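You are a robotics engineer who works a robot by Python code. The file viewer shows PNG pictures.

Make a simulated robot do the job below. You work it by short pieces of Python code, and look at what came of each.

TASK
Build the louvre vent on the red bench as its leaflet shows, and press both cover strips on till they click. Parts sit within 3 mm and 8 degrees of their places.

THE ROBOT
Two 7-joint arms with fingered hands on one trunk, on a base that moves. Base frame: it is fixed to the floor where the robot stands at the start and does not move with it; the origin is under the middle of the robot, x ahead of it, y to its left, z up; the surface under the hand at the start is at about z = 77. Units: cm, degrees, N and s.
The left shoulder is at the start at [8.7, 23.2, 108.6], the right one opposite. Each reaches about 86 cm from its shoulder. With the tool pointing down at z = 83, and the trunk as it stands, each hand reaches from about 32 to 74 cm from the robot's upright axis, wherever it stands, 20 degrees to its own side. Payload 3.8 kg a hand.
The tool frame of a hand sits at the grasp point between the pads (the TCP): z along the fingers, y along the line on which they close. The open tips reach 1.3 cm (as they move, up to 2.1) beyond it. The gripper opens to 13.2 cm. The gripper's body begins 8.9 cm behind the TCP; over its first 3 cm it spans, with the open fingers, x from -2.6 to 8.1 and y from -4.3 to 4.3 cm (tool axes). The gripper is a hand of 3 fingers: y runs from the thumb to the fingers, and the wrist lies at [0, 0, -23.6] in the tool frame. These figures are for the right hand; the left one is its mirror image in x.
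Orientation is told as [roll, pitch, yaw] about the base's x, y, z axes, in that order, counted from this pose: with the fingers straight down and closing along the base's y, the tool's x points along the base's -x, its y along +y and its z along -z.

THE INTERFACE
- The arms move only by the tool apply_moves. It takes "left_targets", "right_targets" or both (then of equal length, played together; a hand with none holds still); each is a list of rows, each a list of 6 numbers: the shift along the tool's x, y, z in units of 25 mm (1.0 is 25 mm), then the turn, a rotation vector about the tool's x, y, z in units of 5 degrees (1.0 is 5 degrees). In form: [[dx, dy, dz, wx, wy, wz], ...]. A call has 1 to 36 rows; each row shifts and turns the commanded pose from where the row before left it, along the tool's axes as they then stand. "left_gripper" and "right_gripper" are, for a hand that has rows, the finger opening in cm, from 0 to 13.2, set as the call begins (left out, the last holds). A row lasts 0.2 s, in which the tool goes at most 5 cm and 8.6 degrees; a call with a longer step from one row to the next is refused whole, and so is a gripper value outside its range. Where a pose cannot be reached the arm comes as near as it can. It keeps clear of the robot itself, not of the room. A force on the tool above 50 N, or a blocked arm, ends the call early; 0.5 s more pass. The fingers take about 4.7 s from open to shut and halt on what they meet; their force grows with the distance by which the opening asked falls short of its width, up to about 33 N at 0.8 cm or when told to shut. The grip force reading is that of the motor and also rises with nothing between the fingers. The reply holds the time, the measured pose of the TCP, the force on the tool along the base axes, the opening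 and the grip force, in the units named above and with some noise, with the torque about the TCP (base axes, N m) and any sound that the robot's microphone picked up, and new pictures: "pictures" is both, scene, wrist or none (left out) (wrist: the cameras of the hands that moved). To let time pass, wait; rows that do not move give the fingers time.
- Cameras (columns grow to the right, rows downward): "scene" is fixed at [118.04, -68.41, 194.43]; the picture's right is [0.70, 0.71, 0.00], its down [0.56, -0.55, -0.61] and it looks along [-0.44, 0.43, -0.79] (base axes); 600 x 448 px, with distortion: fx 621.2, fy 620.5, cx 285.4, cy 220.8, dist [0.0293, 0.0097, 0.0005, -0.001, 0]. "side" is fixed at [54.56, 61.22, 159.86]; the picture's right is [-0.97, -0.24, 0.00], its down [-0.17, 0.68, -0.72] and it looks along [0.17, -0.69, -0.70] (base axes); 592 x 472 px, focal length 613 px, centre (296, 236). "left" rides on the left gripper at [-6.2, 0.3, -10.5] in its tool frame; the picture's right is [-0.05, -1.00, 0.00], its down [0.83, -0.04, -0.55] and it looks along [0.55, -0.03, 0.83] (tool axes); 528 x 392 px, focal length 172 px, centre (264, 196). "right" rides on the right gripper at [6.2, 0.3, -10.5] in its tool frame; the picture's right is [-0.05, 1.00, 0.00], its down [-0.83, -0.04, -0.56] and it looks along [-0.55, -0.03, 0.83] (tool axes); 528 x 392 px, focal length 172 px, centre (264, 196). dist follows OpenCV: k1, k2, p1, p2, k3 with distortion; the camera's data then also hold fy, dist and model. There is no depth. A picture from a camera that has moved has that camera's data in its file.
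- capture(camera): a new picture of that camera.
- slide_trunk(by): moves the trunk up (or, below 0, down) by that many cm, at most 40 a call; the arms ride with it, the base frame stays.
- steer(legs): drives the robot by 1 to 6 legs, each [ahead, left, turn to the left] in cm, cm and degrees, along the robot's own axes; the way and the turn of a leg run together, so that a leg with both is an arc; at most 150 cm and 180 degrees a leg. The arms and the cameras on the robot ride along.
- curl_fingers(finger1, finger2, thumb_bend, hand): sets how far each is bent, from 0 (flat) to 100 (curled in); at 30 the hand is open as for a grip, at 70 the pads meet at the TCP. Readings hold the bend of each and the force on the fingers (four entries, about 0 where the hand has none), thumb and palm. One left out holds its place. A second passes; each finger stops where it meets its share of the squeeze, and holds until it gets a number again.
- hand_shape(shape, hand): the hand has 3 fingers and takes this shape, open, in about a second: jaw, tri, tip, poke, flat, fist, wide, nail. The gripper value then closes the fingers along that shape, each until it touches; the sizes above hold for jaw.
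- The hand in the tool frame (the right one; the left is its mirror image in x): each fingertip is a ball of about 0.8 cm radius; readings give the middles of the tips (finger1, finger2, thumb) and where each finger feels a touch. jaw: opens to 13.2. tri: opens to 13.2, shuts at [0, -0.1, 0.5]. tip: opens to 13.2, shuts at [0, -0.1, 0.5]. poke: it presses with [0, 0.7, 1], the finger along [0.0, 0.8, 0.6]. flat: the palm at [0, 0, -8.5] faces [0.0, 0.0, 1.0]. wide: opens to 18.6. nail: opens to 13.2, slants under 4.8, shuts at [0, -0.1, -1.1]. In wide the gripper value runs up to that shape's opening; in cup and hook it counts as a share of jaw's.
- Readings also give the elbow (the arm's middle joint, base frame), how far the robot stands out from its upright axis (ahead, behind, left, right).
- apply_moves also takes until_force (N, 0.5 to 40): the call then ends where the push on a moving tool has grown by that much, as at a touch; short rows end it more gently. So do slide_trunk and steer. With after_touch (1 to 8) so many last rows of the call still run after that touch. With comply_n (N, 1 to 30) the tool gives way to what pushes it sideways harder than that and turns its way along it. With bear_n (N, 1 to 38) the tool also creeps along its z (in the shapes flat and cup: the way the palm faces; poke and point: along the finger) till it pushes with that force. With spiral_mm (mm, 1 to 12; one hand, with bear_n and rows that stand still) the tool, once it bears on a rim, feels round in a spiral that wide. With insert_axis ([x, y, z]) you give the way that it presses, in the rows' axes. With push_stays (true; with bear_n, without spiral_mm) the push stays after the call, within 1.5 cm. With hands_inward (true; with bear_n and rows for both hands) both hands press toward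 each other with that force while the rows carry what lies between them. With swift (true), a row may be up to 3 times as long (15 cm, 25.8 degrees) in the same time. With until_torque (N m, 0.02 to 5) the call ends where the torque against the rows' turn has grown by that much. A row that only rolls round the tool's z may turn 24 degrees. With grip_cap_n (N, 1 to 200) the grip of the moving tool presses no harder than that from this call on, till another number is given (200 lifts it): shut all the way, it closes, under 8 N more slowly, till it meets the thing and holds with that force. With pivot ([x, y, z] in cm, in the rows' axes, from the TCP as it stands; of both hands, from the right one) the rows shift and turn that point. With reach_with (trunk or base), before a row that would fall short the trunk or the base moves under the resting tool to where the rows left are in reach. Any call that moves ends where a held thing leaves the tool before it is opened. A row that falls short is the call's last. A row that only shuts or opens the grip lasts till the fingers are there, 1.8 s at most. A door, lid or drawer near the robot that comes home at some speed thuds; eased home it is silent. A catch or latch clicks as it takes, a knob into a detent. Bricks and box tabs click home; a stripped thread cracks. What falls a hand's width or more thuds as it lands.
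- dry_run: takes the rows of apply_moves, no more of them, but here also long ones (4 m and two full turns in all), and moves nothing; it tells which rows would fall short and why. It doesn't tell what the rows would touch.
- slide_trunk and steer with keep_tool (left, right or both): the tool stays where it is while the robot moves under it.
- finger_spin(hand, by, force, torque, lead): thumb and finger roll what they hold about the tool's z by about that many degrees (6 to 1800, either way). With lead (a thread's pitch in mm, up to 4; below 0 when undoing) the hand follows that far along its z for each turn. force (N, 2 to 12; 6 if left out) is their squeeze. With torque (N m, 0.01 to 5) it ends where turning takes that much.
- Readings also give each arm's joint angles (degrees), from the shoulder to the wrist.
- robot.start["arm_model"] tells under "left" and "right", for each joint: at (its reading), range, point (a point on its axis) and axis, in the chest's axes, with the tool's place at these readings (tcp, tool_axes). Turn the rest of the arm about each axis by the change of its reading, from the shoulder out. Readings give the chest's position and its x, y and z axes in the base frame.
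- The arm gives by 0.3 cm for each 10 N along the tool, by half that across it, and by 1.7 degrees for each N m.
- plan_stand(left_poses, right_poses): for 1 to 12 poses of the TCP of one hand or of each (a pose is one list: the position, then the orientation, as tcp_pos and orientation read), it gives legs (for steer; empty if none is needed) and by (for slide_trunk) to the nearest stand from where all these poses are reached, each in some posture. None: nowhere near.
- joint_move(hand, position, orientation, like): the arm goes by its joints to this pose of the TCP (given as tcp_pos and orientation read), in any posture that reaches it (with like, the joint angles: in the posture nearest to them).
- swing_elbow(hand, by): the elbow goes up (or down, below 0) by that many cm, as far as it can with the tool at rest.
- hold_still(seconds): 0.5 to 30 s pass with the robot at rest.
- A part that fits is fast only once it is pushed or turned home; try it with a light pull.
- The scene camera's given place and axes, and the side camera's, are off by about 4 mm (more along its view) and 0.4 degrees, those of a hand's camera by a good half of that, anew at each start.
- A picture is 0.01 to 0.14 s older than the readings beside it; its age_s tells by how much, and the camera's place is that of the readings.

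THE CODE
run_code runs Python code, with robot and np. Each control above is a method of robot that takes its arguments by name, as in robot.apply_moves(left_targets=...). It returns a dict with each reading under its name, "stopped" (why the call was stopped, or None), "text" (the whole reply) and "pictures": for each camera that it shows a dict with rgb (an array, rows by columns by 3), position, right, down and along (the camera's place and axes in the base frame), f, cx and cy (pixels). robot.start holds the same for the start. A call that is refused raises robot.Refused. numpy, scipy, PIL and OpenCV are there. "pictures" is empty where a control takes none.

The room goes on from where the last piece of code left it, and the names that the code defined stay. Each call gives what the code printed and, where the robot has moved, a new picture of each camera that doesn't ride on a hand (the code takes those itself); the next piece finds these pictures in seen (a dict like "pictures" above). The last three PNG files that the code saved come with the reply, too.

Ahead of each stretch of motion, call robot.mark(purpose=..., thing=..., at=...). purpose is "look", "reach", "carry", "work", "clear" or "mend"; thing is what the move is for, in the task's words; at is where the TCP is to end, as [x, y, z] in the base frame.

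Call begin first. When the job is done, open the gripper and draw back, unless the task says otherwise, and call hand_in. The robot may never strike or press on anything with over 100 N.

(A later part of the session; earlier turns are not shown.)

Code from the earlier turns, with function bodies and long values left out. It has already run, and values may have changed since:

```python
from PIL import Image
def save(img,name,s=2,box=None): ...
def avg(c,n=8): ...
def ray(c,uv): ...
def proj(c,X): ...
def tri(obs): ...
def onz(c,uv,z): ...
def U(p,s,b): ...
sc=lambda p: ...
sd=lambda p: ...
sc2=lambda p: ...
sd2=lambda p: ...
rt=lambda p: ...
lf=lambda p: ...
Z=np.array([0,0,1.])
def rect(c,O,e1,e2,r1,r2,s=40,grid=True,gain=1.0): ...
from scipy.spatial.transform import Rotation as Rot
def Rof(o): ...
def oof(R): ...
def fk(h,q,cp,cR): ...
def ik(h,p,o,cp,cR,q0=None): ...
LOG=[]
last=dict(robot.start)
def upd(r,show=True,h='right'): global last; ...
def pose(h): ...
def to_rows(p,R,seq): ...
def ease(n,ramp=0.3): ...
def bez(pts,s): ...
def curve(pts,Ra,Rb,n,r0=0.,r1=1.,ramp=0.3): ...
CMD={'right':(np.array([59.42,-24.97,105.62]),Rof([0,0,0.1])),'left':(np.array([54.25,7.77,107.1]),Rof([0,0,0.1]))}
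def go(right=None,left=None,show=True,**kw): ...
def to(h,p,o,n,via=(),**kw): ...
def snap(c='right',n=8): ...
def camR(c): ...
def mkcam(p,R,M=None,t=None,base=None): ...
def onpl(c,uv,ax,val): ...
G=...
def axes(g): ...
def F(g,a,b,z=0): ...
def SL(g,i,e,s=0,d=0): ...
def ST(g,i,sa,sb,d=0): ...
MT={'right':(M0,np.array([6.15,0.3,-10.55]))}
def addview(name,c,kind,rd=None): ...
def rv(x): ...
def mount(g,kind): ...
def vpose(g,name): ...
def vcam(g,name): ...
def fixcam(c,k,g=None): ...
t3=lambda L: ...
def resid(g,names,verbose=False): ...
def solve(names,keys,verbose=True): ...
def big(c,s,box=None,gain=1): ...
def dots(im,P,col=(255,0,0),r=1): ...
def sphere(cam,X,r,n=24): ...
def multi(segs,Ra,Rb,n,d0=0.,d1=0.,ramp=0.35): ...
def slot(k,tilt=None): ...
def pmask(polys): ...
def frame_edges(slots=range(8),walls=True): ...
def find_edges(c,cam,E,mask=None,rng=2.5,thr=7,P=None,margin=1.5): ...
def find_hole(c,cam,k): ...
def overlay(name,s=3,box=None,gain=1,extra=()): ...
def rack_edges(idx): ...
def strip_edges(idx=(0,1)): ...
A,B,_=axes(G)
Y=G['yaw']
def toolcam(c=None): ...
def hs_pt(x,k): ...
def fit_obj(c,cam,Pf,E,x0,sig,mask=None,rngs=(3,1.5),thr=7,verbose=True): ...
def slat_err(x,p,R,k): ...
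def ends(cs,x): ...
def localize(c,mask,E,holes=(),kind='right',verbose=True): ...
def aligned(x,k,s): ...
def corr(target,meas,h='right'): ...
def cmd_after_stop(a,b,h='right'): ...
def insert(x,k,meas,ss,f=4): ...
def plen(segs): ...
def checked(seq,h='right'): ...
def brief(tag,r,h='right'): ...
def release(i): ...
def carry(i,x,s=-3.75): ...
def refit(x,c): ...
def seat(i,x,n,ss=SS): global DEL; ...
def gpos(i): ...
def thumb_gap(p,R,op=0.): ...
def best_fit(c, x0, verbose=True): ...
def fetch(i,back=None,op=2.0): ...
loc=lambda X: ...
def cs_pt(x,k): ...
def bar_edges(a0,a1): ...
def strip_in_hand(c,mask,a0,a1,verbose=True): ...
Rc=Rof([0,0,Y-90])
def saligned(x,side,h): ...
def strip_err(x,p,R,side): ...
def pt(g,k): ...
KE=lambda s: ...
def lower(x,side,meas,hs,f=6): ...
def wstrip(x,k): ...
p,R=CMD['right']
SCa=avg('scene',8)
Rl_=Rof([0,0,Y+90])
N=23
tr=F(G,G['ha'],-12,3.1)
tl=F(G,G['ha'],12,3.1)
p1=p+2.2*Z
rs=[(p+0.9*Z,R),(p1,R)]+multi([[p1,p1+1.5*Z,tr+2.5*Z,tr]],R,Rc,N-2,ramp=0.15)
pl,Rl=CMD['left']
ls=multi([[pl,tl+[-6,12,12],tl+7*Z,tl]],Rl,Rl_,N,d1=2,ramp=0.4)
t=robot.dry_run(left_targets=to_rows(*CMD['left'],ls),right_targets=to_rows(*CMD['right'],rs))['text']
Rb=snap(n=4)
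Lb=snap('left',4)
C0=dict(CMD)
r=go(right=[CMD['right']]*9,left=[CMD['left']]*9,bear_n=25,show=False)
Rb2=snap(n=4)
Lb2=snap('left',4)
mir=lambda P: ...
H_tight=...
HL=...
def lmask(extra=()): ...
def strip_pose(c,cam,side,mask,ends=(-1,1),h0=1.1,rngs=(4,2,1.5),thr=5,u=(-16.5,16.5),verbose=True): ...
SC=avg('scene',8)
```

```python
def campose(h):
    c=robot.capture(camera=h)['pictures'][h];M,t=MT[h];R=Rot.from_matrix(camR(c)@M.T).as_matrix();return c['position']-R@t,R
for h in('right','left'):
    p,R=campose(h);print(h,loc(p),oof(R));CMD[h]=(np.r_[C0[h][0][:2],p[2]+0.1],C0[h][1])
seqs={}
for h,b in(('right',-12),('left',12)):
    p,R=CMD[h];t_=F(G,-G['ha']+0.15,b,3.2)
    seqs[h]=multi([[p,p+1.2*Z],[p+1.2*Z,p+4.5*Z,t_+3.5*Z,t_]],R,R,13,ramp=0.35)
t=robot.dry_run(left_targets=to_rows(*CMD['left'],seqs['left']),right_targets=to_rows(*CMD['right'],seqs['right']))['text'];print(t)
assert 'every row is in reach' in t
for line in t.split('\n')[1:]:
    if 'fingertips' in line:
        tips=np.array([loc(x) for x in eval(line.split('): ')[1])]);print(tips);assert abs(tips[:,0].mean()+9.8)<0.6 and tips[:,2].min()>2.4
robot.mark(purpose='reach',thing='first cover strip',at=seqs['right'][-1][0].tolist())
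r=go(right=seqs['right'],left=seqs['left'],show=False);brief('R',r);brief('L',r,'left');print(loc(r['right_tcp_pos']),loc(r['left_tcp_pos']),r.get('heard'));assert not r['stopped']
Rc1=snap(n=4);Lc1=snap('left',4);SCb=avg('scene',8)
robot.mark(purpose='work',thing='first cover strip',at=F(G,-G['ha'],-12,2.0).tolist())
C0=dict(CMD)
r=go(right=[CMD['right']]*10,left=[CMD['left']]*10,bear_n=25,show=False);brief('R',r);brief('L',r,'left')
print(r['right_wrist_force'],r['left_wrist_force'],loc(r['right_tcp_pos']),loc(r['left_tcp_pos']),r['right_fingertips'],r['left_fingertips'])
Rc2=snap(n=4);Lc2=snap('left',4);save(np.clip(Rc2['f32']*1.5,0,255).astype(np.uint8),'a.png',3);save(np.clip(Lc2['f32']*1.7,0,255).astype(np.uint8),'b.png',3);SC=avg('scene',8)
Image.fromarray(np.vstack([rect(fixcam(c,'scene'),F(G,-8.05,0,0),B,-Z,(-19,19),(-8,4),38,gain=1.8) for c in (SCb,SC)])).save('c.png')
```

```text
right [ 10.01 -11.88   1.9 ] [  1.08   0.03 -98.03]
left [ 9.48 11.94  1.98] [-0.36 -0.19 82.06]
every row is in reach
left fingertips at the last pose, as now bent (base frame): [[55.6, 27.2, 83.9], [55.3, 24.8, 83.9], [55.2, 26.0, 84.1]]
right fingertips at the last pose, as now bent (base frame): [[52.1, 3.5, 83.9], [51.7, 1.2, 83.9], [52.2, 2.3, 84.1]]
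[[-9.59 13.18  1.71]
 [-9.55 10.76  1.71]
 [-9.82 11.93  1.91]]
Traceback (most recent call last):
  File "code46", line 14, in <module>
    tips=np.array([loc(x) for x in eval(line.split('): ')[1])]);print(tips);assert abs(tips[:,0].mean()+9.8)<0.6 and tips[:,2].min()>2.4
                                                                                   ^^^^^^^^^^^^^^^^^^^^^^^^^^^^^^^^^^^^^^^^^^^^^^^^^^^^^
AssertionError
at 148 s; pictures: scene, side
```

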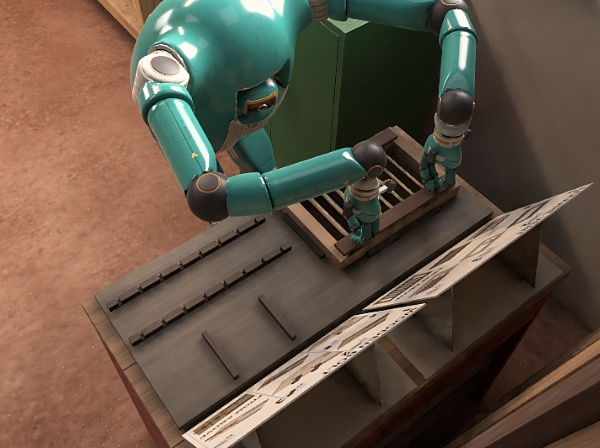

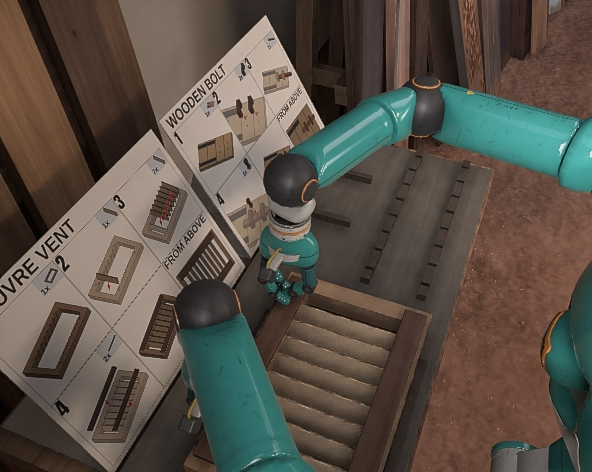

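```python
def sync_z():
    t=robot.dry_run(left_targets=[[0]*6],right_targets=[[0]*6])['text']
    for line in t.split('\n'):
        if 'fingertips' in line:
            h=line.split()[0];tips=np.array(eval(line.split('): ')[1]));R=C0[h][1]
            p=(tips-np.array(last[h+'_fingertips'])@R.T).mean(0);CMD[h]=(np.r_[C0[h][0][:2],p[2]],R);print(h,'cmd',loc(p))
sync_z()
seqs={}
for h,b in(('right',-12),('left',12)):
    p,R=CMD[h];t_=F(G,-G['ha']+0.1,b,3.1);p1=np.r_[p[:2],G['zt']+3.0]
    seqs[h]=multi([[p,p1],[p1,p1+3*Z,t_+3.5*Z,t_]],R,R,14,ramp=0.35)
t=robot.dry_run(left_targets=to_rows(*CMD['left'],seqs['left']),right_targets=to_rows(*CMD['right'],seqs['right']))['text'];print(t)
assert 'every row is in reach' in t
for line in t.split('\n')[1:]:
    if 'fingertips' in line:
        tips=np.array([loc(x) for x in eval(line.split('): ')[1])]);assert abs(tips[:,0].mean()+9.8)<0.6 and tips[:,2].min()>2.4
robot.mark(purpose='reach',thing='first cover strip',at=seqs['right'][-1][0].tolist())
r=go(right=seqs['right'],left=seqs['left'],show=False);brief('R',r);brief('L',r,'left');print(loc(r['right_tcp_pos']),loc(r['left_tcp_pos']),r.get('heard'));assert not r['stopped']
Rc1=snap(n=4);Lc1=snap('left',4);SCb=avg('scene',8)
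robot.mark(purpose='work',thing='first cover strip',at=F(G,-G['ha'],-12,2.0).tolist())
C0=dict(CMD)
r=go(right=[CMD['right']]*10,left=[CMD['left']]*10,bear_n=25,show=False);brief('R',r);brief('L',r,'left')
print(r['right_wrist_force'],r['left_wrist_force'],loc(r['right_tcp_pos']),loc(r['left_tcp_pos']),r['right_fingertips'],r['left_fingertips'])
Rc2=snap(n=4);Lc2=snap('left',4);save(np.clip(Rc2['f32']*1.5,0,255).astype(np.uint8),'a.png',3);save(np.clip(Lc2['f32']*1.7,0,255).astype(np.uint8),'b.png',3);SC=avg('scene',8)
Image.fromarray(np.vstack([rect(fixcam(c,'scene'),F(G,a,0,0),B,-Z,(-19,19),(-5,3),38,gain=1.8) for a,c in ((-8.05,SCb),(-8.05,SC),(11.55,SC))])).save('c.png')
```

```text
left cmd [ 9.71 12.    0.59]
right cmd [  9.63 -11.97   0.59]
every row is in reach
left fingertips at the last pose, as now bent (base frame): [[55.6, 27.2, 85.2], [55.3, 24.8, 85.2], [55.1, 26.1, 85.4]]
right fingertips at the last pose, as now bent (base frame): [[52.0, 3.6, 85.2], [51.7, 1.2, 85.2], [52.2, 2.3, 85.4]]
R 151.5 None pos [51.83, 2.32, 85.35] ori [0.1, -0.3, -97.9] F [-0.5, -0.6, 0.5] w 0.0 0.0 {}
L 151.5 None pos [55.11, 25.96, 85.3] ori [0.1, -0.2, 82.1] F [0.7, -0.2, -0.3] w 0.3 0.1 {}
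[ -9.88 -11.99   3.16] [-9.9  11.88  3.11] None
R 153.6 None pos [52.02, 2.31, 84.07] ori [0.5, 0.1, -98.0] F [2.53, -2.09, 16.87] w 0.02 33.2 {'heard': 'snap'}
L 153.6 None pos [55.15, 26.04, 84.04] ori [-0.5, 0.0, 82.1] F [-1.88, 1.64, 16.71] w 0.02 33.0 {'heard': 'snap'}
[2.7, -4.4, 28.8] [-2.2, 1.9, 23.5] [ -9.69 -11.97   1.88] [-9.87 11.97  1.85] [[1.24, -0.26, 0.0], [-1.1, -0.32, -0.02], [0.05, 0.03, -0.21]] [[-1.29, -0.3, 0.12], [1.13, -0.39, -0.03], [0.03, 0.13, -0.06]]
at 154 s; pictures: scene, side, a.png, b.png, c.png
```

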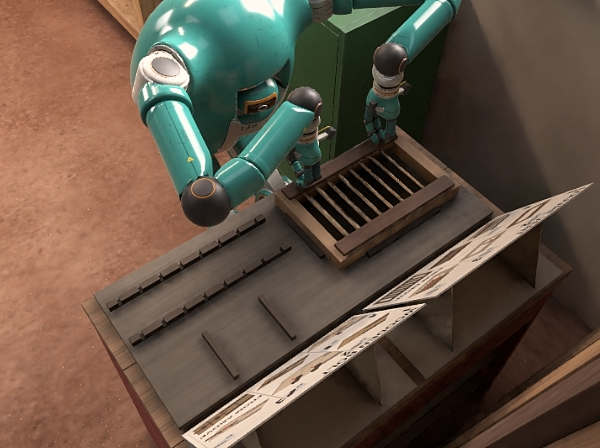

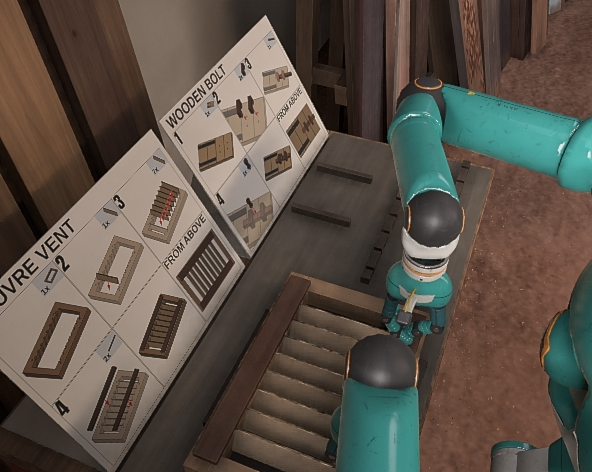

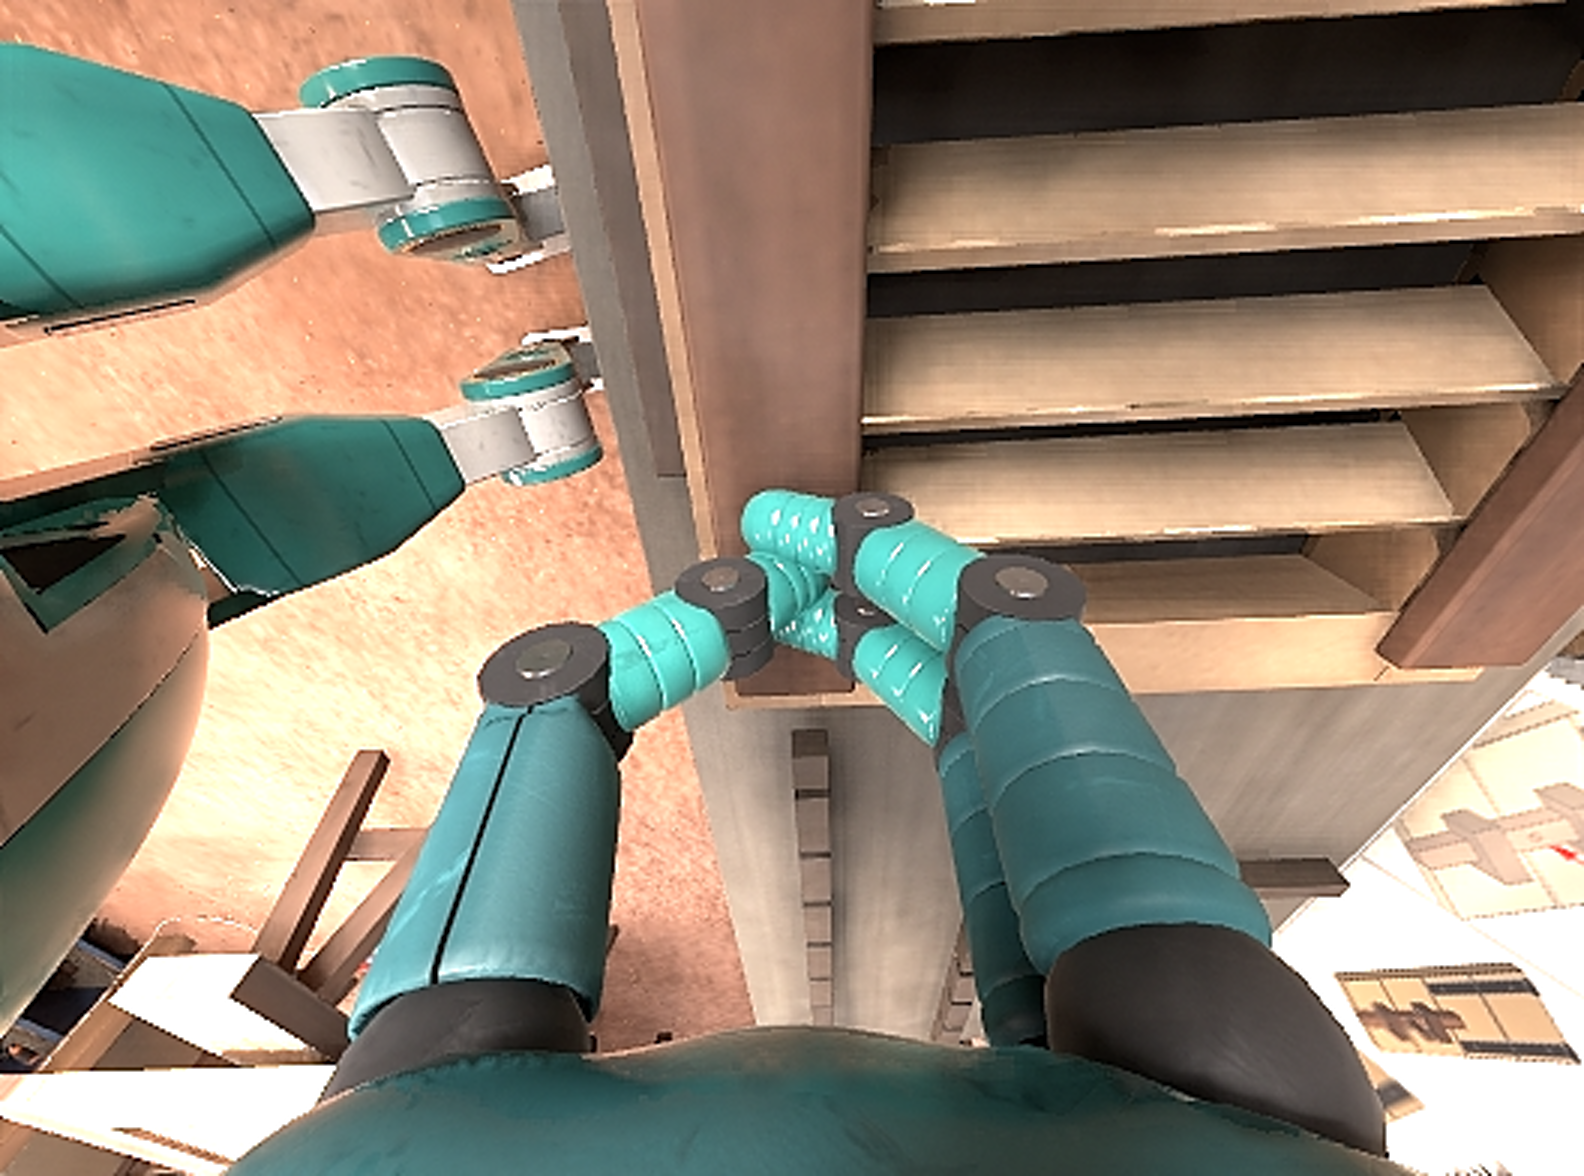

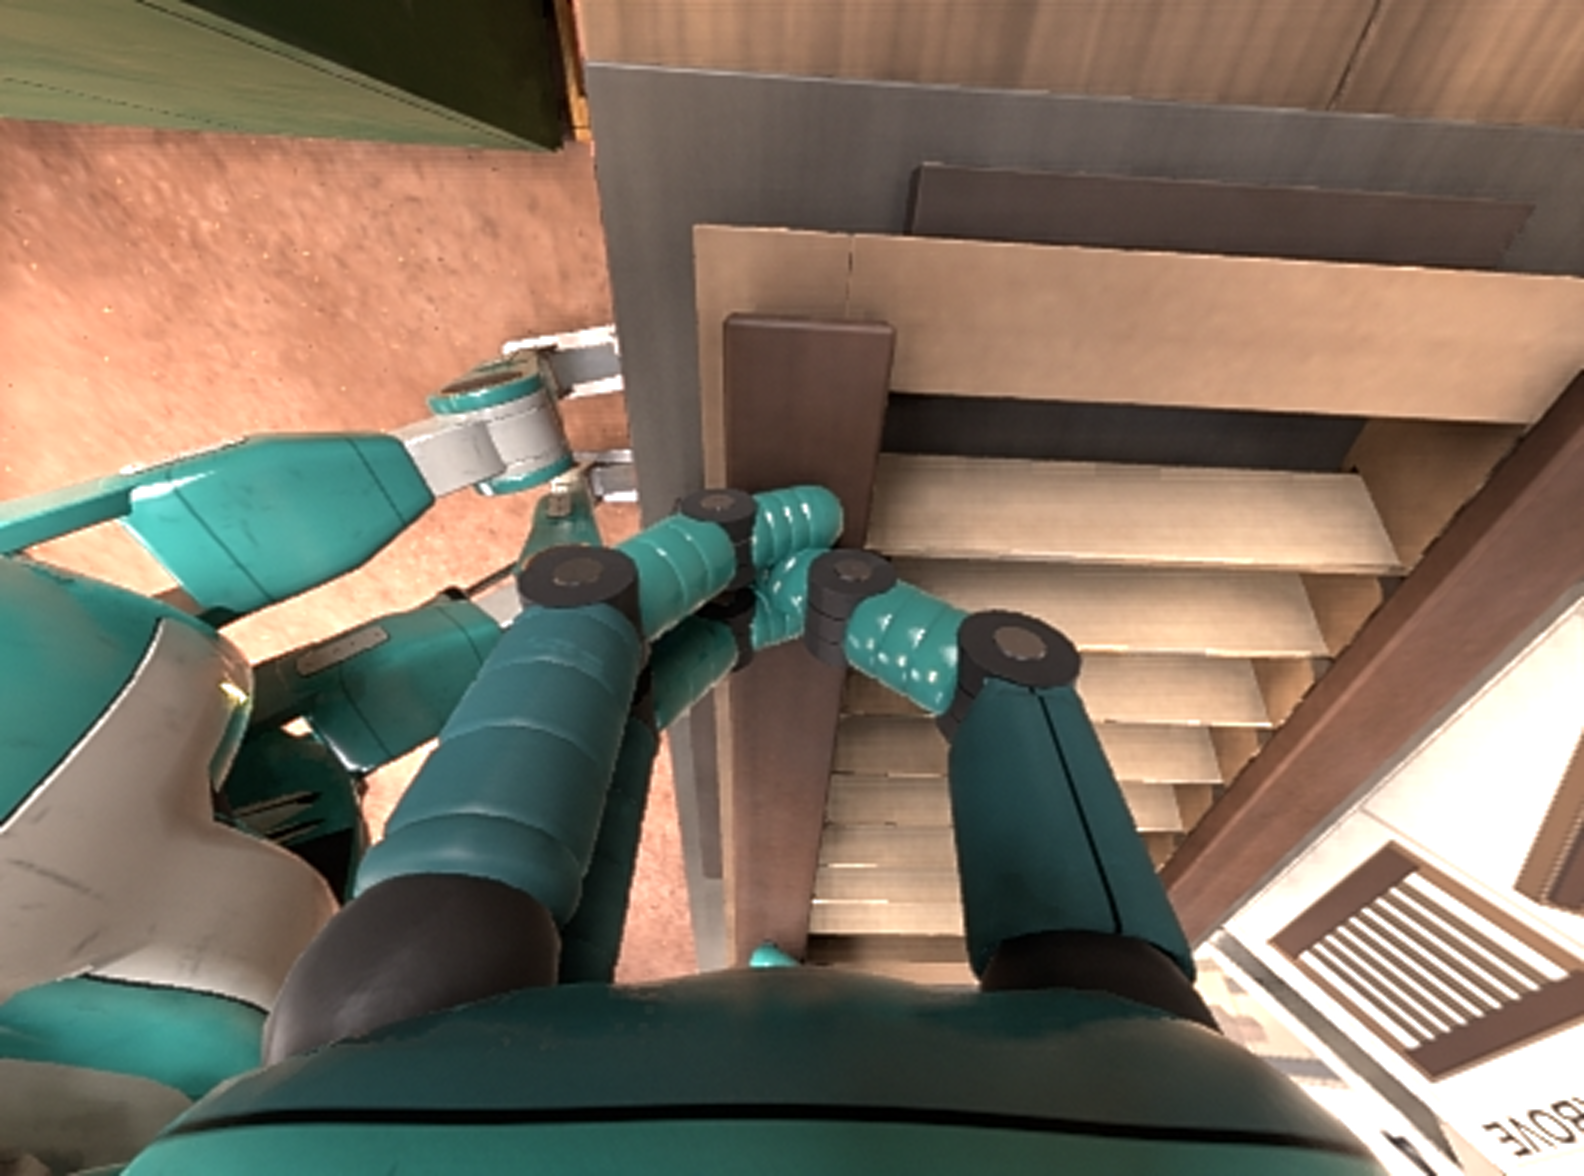

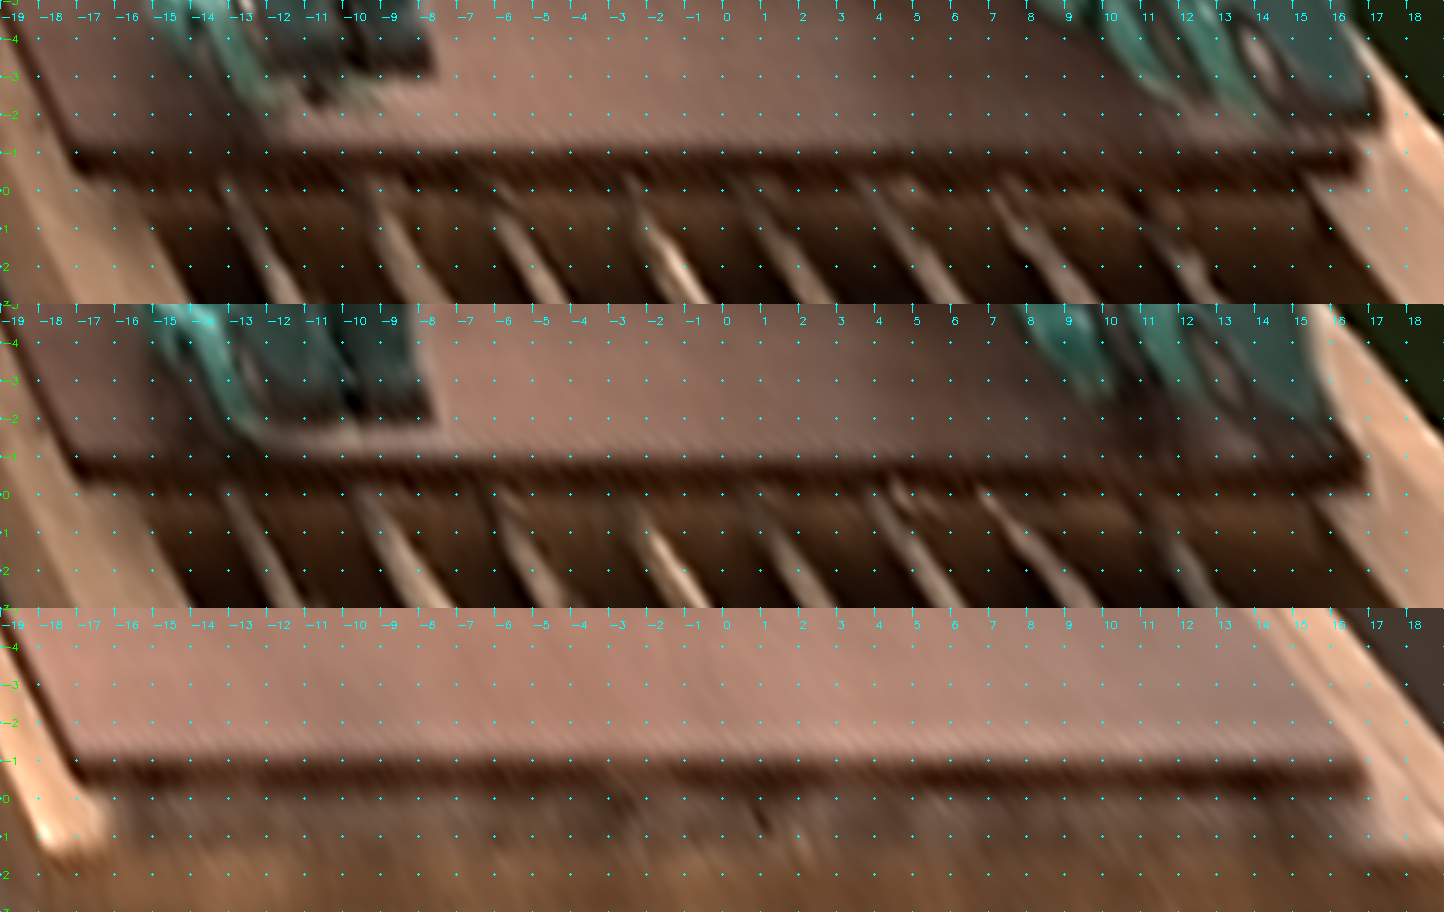

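```python
sync_z()
seqs={}
for h,a,b in(('right',G['ha']+0.1,-4.0),('left',-G['ha']+0.1,2.8)):
    p,R=CMD[h];t_=F(G,a,b,1.3);p1=np.r_[p[:2],G['zt']+2.8]
    seqs[h]=[((p+p1)/2,R),(p1,R)]+multi([[p1,p1+3*Z,t_+6*Z,t_+2*Z],[t_+2*Z,t_]],R,R@rv([-4,0,0]),13,d1=2,ramp=0.25)
t=robot.dry_run(left_targets=to_rows(*CMD['left'],seqs['left']),right_targets=to_rows(*CMD['right'],seqs['right']))['text'];print(t)
assert 'every row is in reach' in t
robot.mark(purpose='reach',thing='both cover strips',at=seqs['right'][-1][0].tolist())
r=go(right=seqs['right'],left=seqs['left'],right_gripper=5.2,left_gripper=5.2,show=False);brief('R',r);brief('L',r,'left');print(loc(r['right_tcp_pos']),loc(r['left_tcp_pos']));assert not r['stopped']
r=go(right=[CMD['right']],left=[CMD['left']],right_gripper=0,left_gripper=0,grip_cap_n=12,show=False);brief('R',r);brief('L',r,'left');print(r.get('right_touch'),r.get('left_touch'))
Rp1=snap(n=4);Lp1=snap('left',4);SCp=avg('scene',8)
save(np.clip(Rp1['f32']*1.5,0,255).astype(np.uint8),'a.png',3);save(np.clip(Lp1['f32']*1.7,0,255).astype(np.uint8),'b.png',3)
```

```text
left cmd [-9.78 11.95  0.95]
right cmd [ -9.87 -11.99   0.8 ]
every row is in reach
left fingertips at the last pose, as now bent (base frame): [[54.5, 18.1, 83.5], [54.2, 15.7, 83.5], [53.8, 16.9, 83.6]]
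right fingertips at the last pose, as now bent (base frame): [[72.3, 8.8, 83.4], [71.9, 6.4, 83.4], [72.4, 7.6, 83.7]]
R 157.0 None pos [72.39, 7.53, 83.49] ori [3.8, -0.3, -97.9] F [0.1, 0.5, 0.1] w 5.18 0.1 {}
L 157.0 None pos [53.91, 16.74, 83.72] ori [3.8, 0.2, 82.0] F [1.1, -0.3, -0.6] w 5.16 0.1 {}
[ 9.76 -3.98  1.3 ] [-9.81  2.58  1.53]
R 158.6 None pos [72.45, 7.56, 83.46] ori [4.1, -0.3, -98.0] F [0.63, -0.17, 0.02] w 3.17 12.1 {}
L 158.6 None pos [53.92, 16.76, 83.69] ori [3.8, 0.2, 82.0] F [-0.06, -0.01, 0.45] w 3.12 12.0 {}
[[1.06, 1.98, 0.84], [-0.97, 1.99, 0.73], [-0.01, -1.79, 0.37]] [[-1.33, 1.99, 0.86], [1.27, 1.94, 0.82], [0.05, -1.76, 0.41]]
at 159 s; pictures: scene, side, a.png, b.png
```

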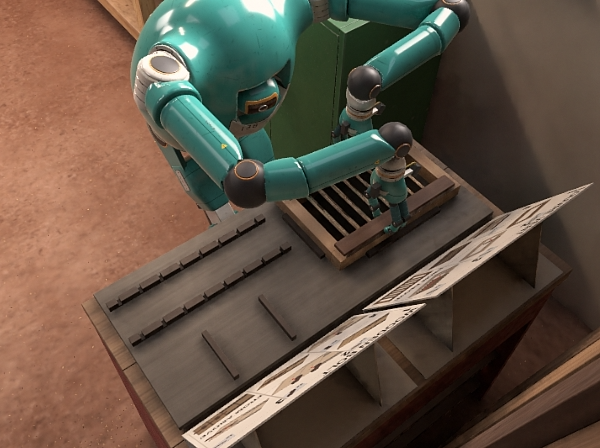

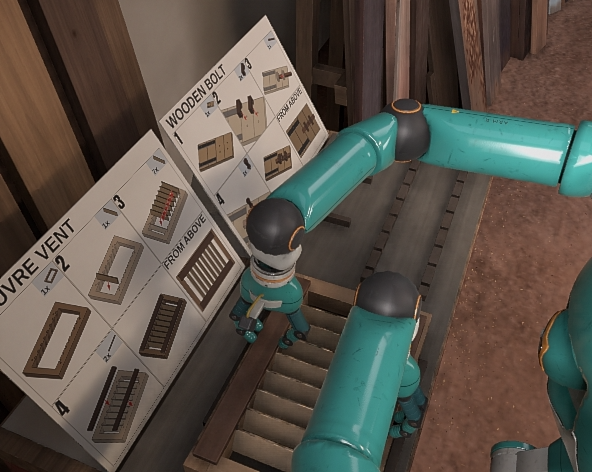

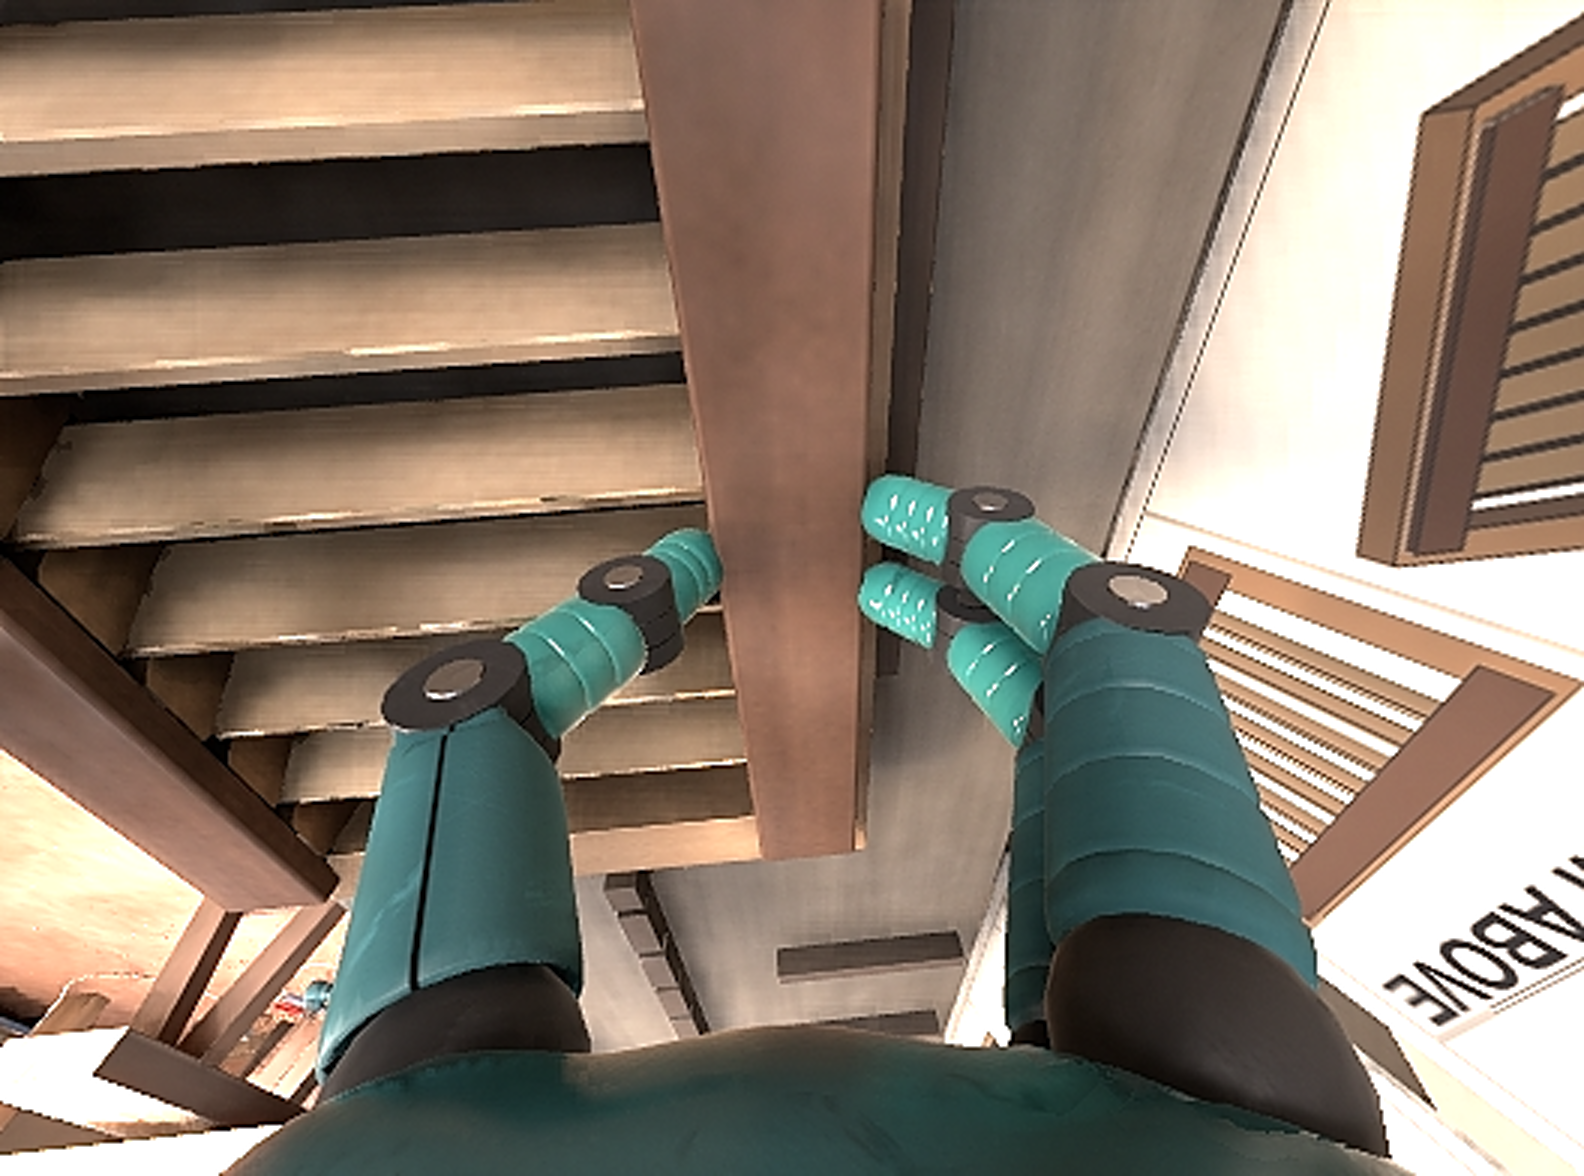

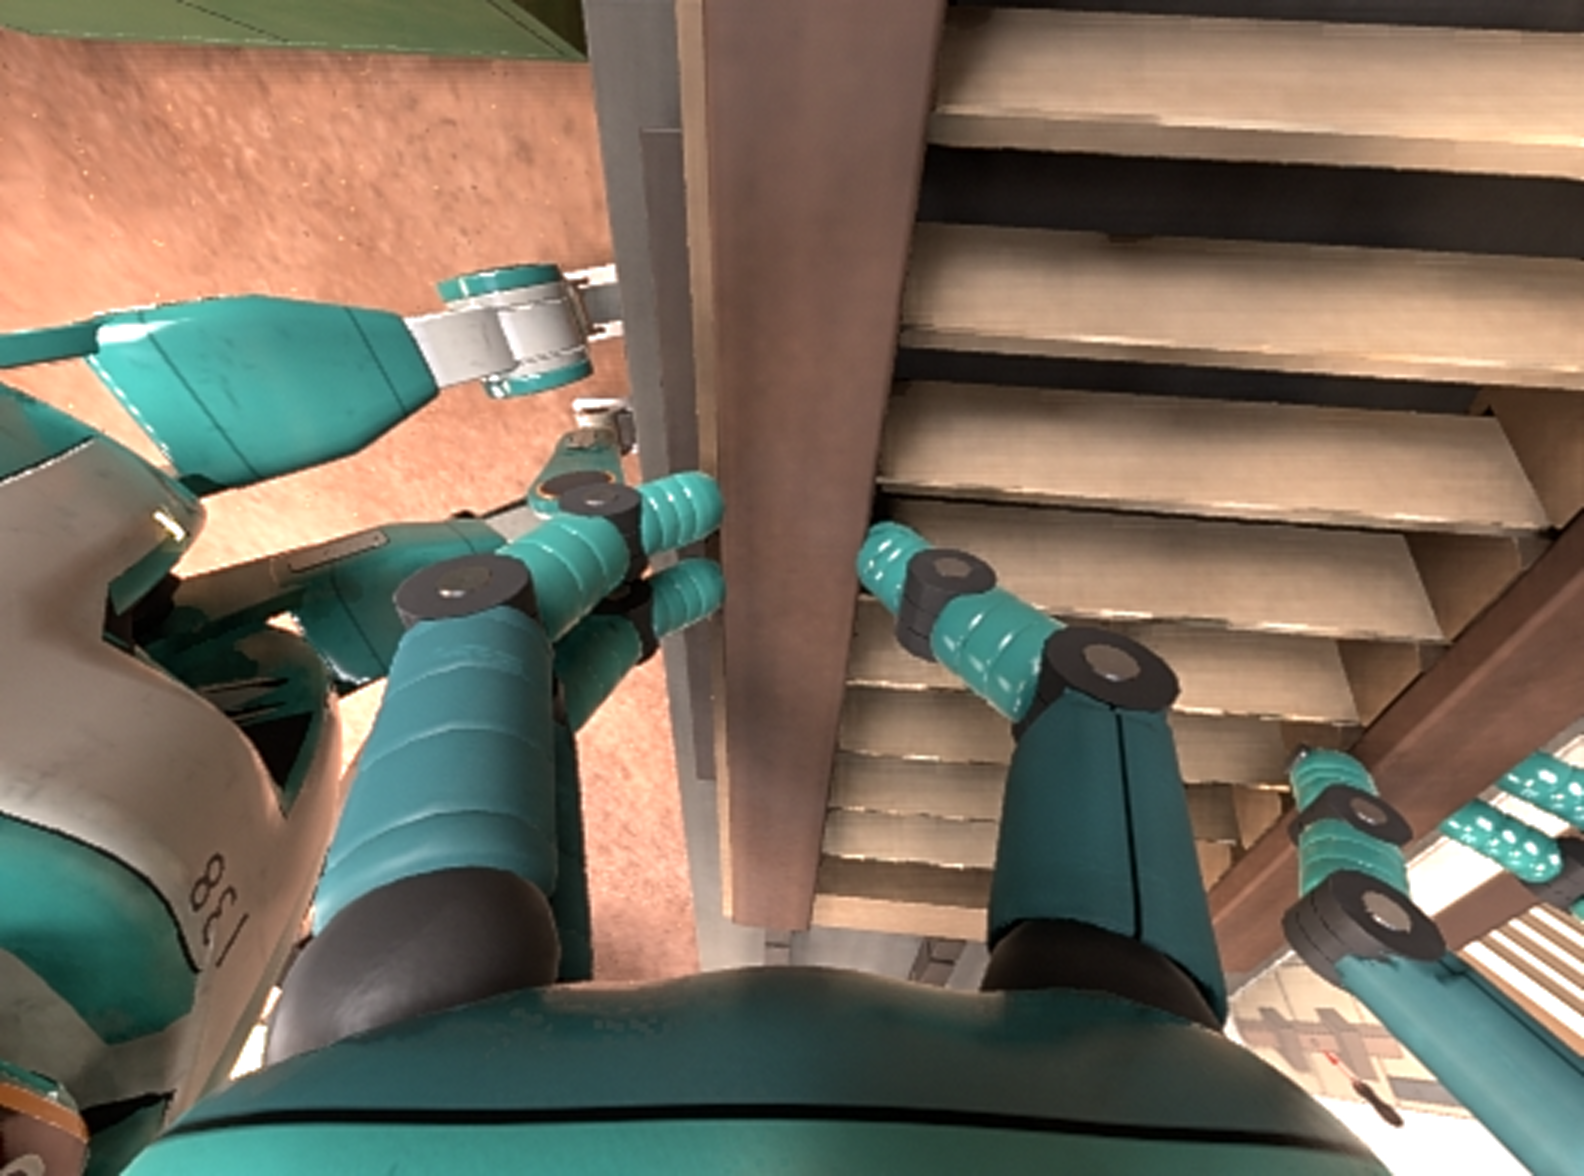

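```python
robot.mark(purpose='work',thing='both cover strips',at=(CMD['right'][0]+0.25*Z).tolist())
up=lambda h:[(CMD[h][0]+z*Z,CMD[h][1]) for z in(0.12,0.25,0.25,0.25,0.25)]
r=go(right=up('right'),left=up('left'),show=False);brief('R',r);brief('L',r,'left');print(r['right_wrist_force'],r['left_wrist_force'],r.get('right_touch'),r.get('left_touch'))
Rp2=snap(n=6);Lp2=snap('left',6);SCq=avg('scene',8)
Image.fromarray(np.hstack([big(c,5,(0,170,140,320),2.5)[0] for c in(Rp1,Rp2)])).save('a.png')
Image.fromarray(np.hstack([big(c,5,(388,150,528,330),2.5)[0] for c in(Lp1,Lp2)])).save('b.png')
Image.fromarray(np.vstack([rect(fixcam(c,'scene'),F(G,a,0,0),B,-Z,(-19,19),(-4,2),38,gain=1.8) for a,c in ((-8.05,SCp),(-8.05,SCq),(11.55,SCp),(11.55,SCq))])).save('c.png')
```

```text
R 159.7 None pos [72.47, 7.56, 83.51] ori [3.9, -0.3, -98.0] F [-0.14, -0.03, -4.03] w 3.11 11.9 {}
L 159.7 None pos [53.93, 16.76, 83.74] ori [3.8, 0.2, 82.0] F [-0.03, -0.07, -4.55] w 3.09 12.2 {}
[-0.8, -0.1, -4.8] [-0.3, -0.5, -4.4] [[1.29, 1.92, 0.66], [-1.25, 1.69, 0.52], [-0.01, -1.93, 0.38]] [[-1.15, 1.76, 0.49], [1.21, 1.77, 0.51], [-0.04, -1.83, 0.35]]
at 160 s; pictures: scene, side, a.png, b.png, c.png
```

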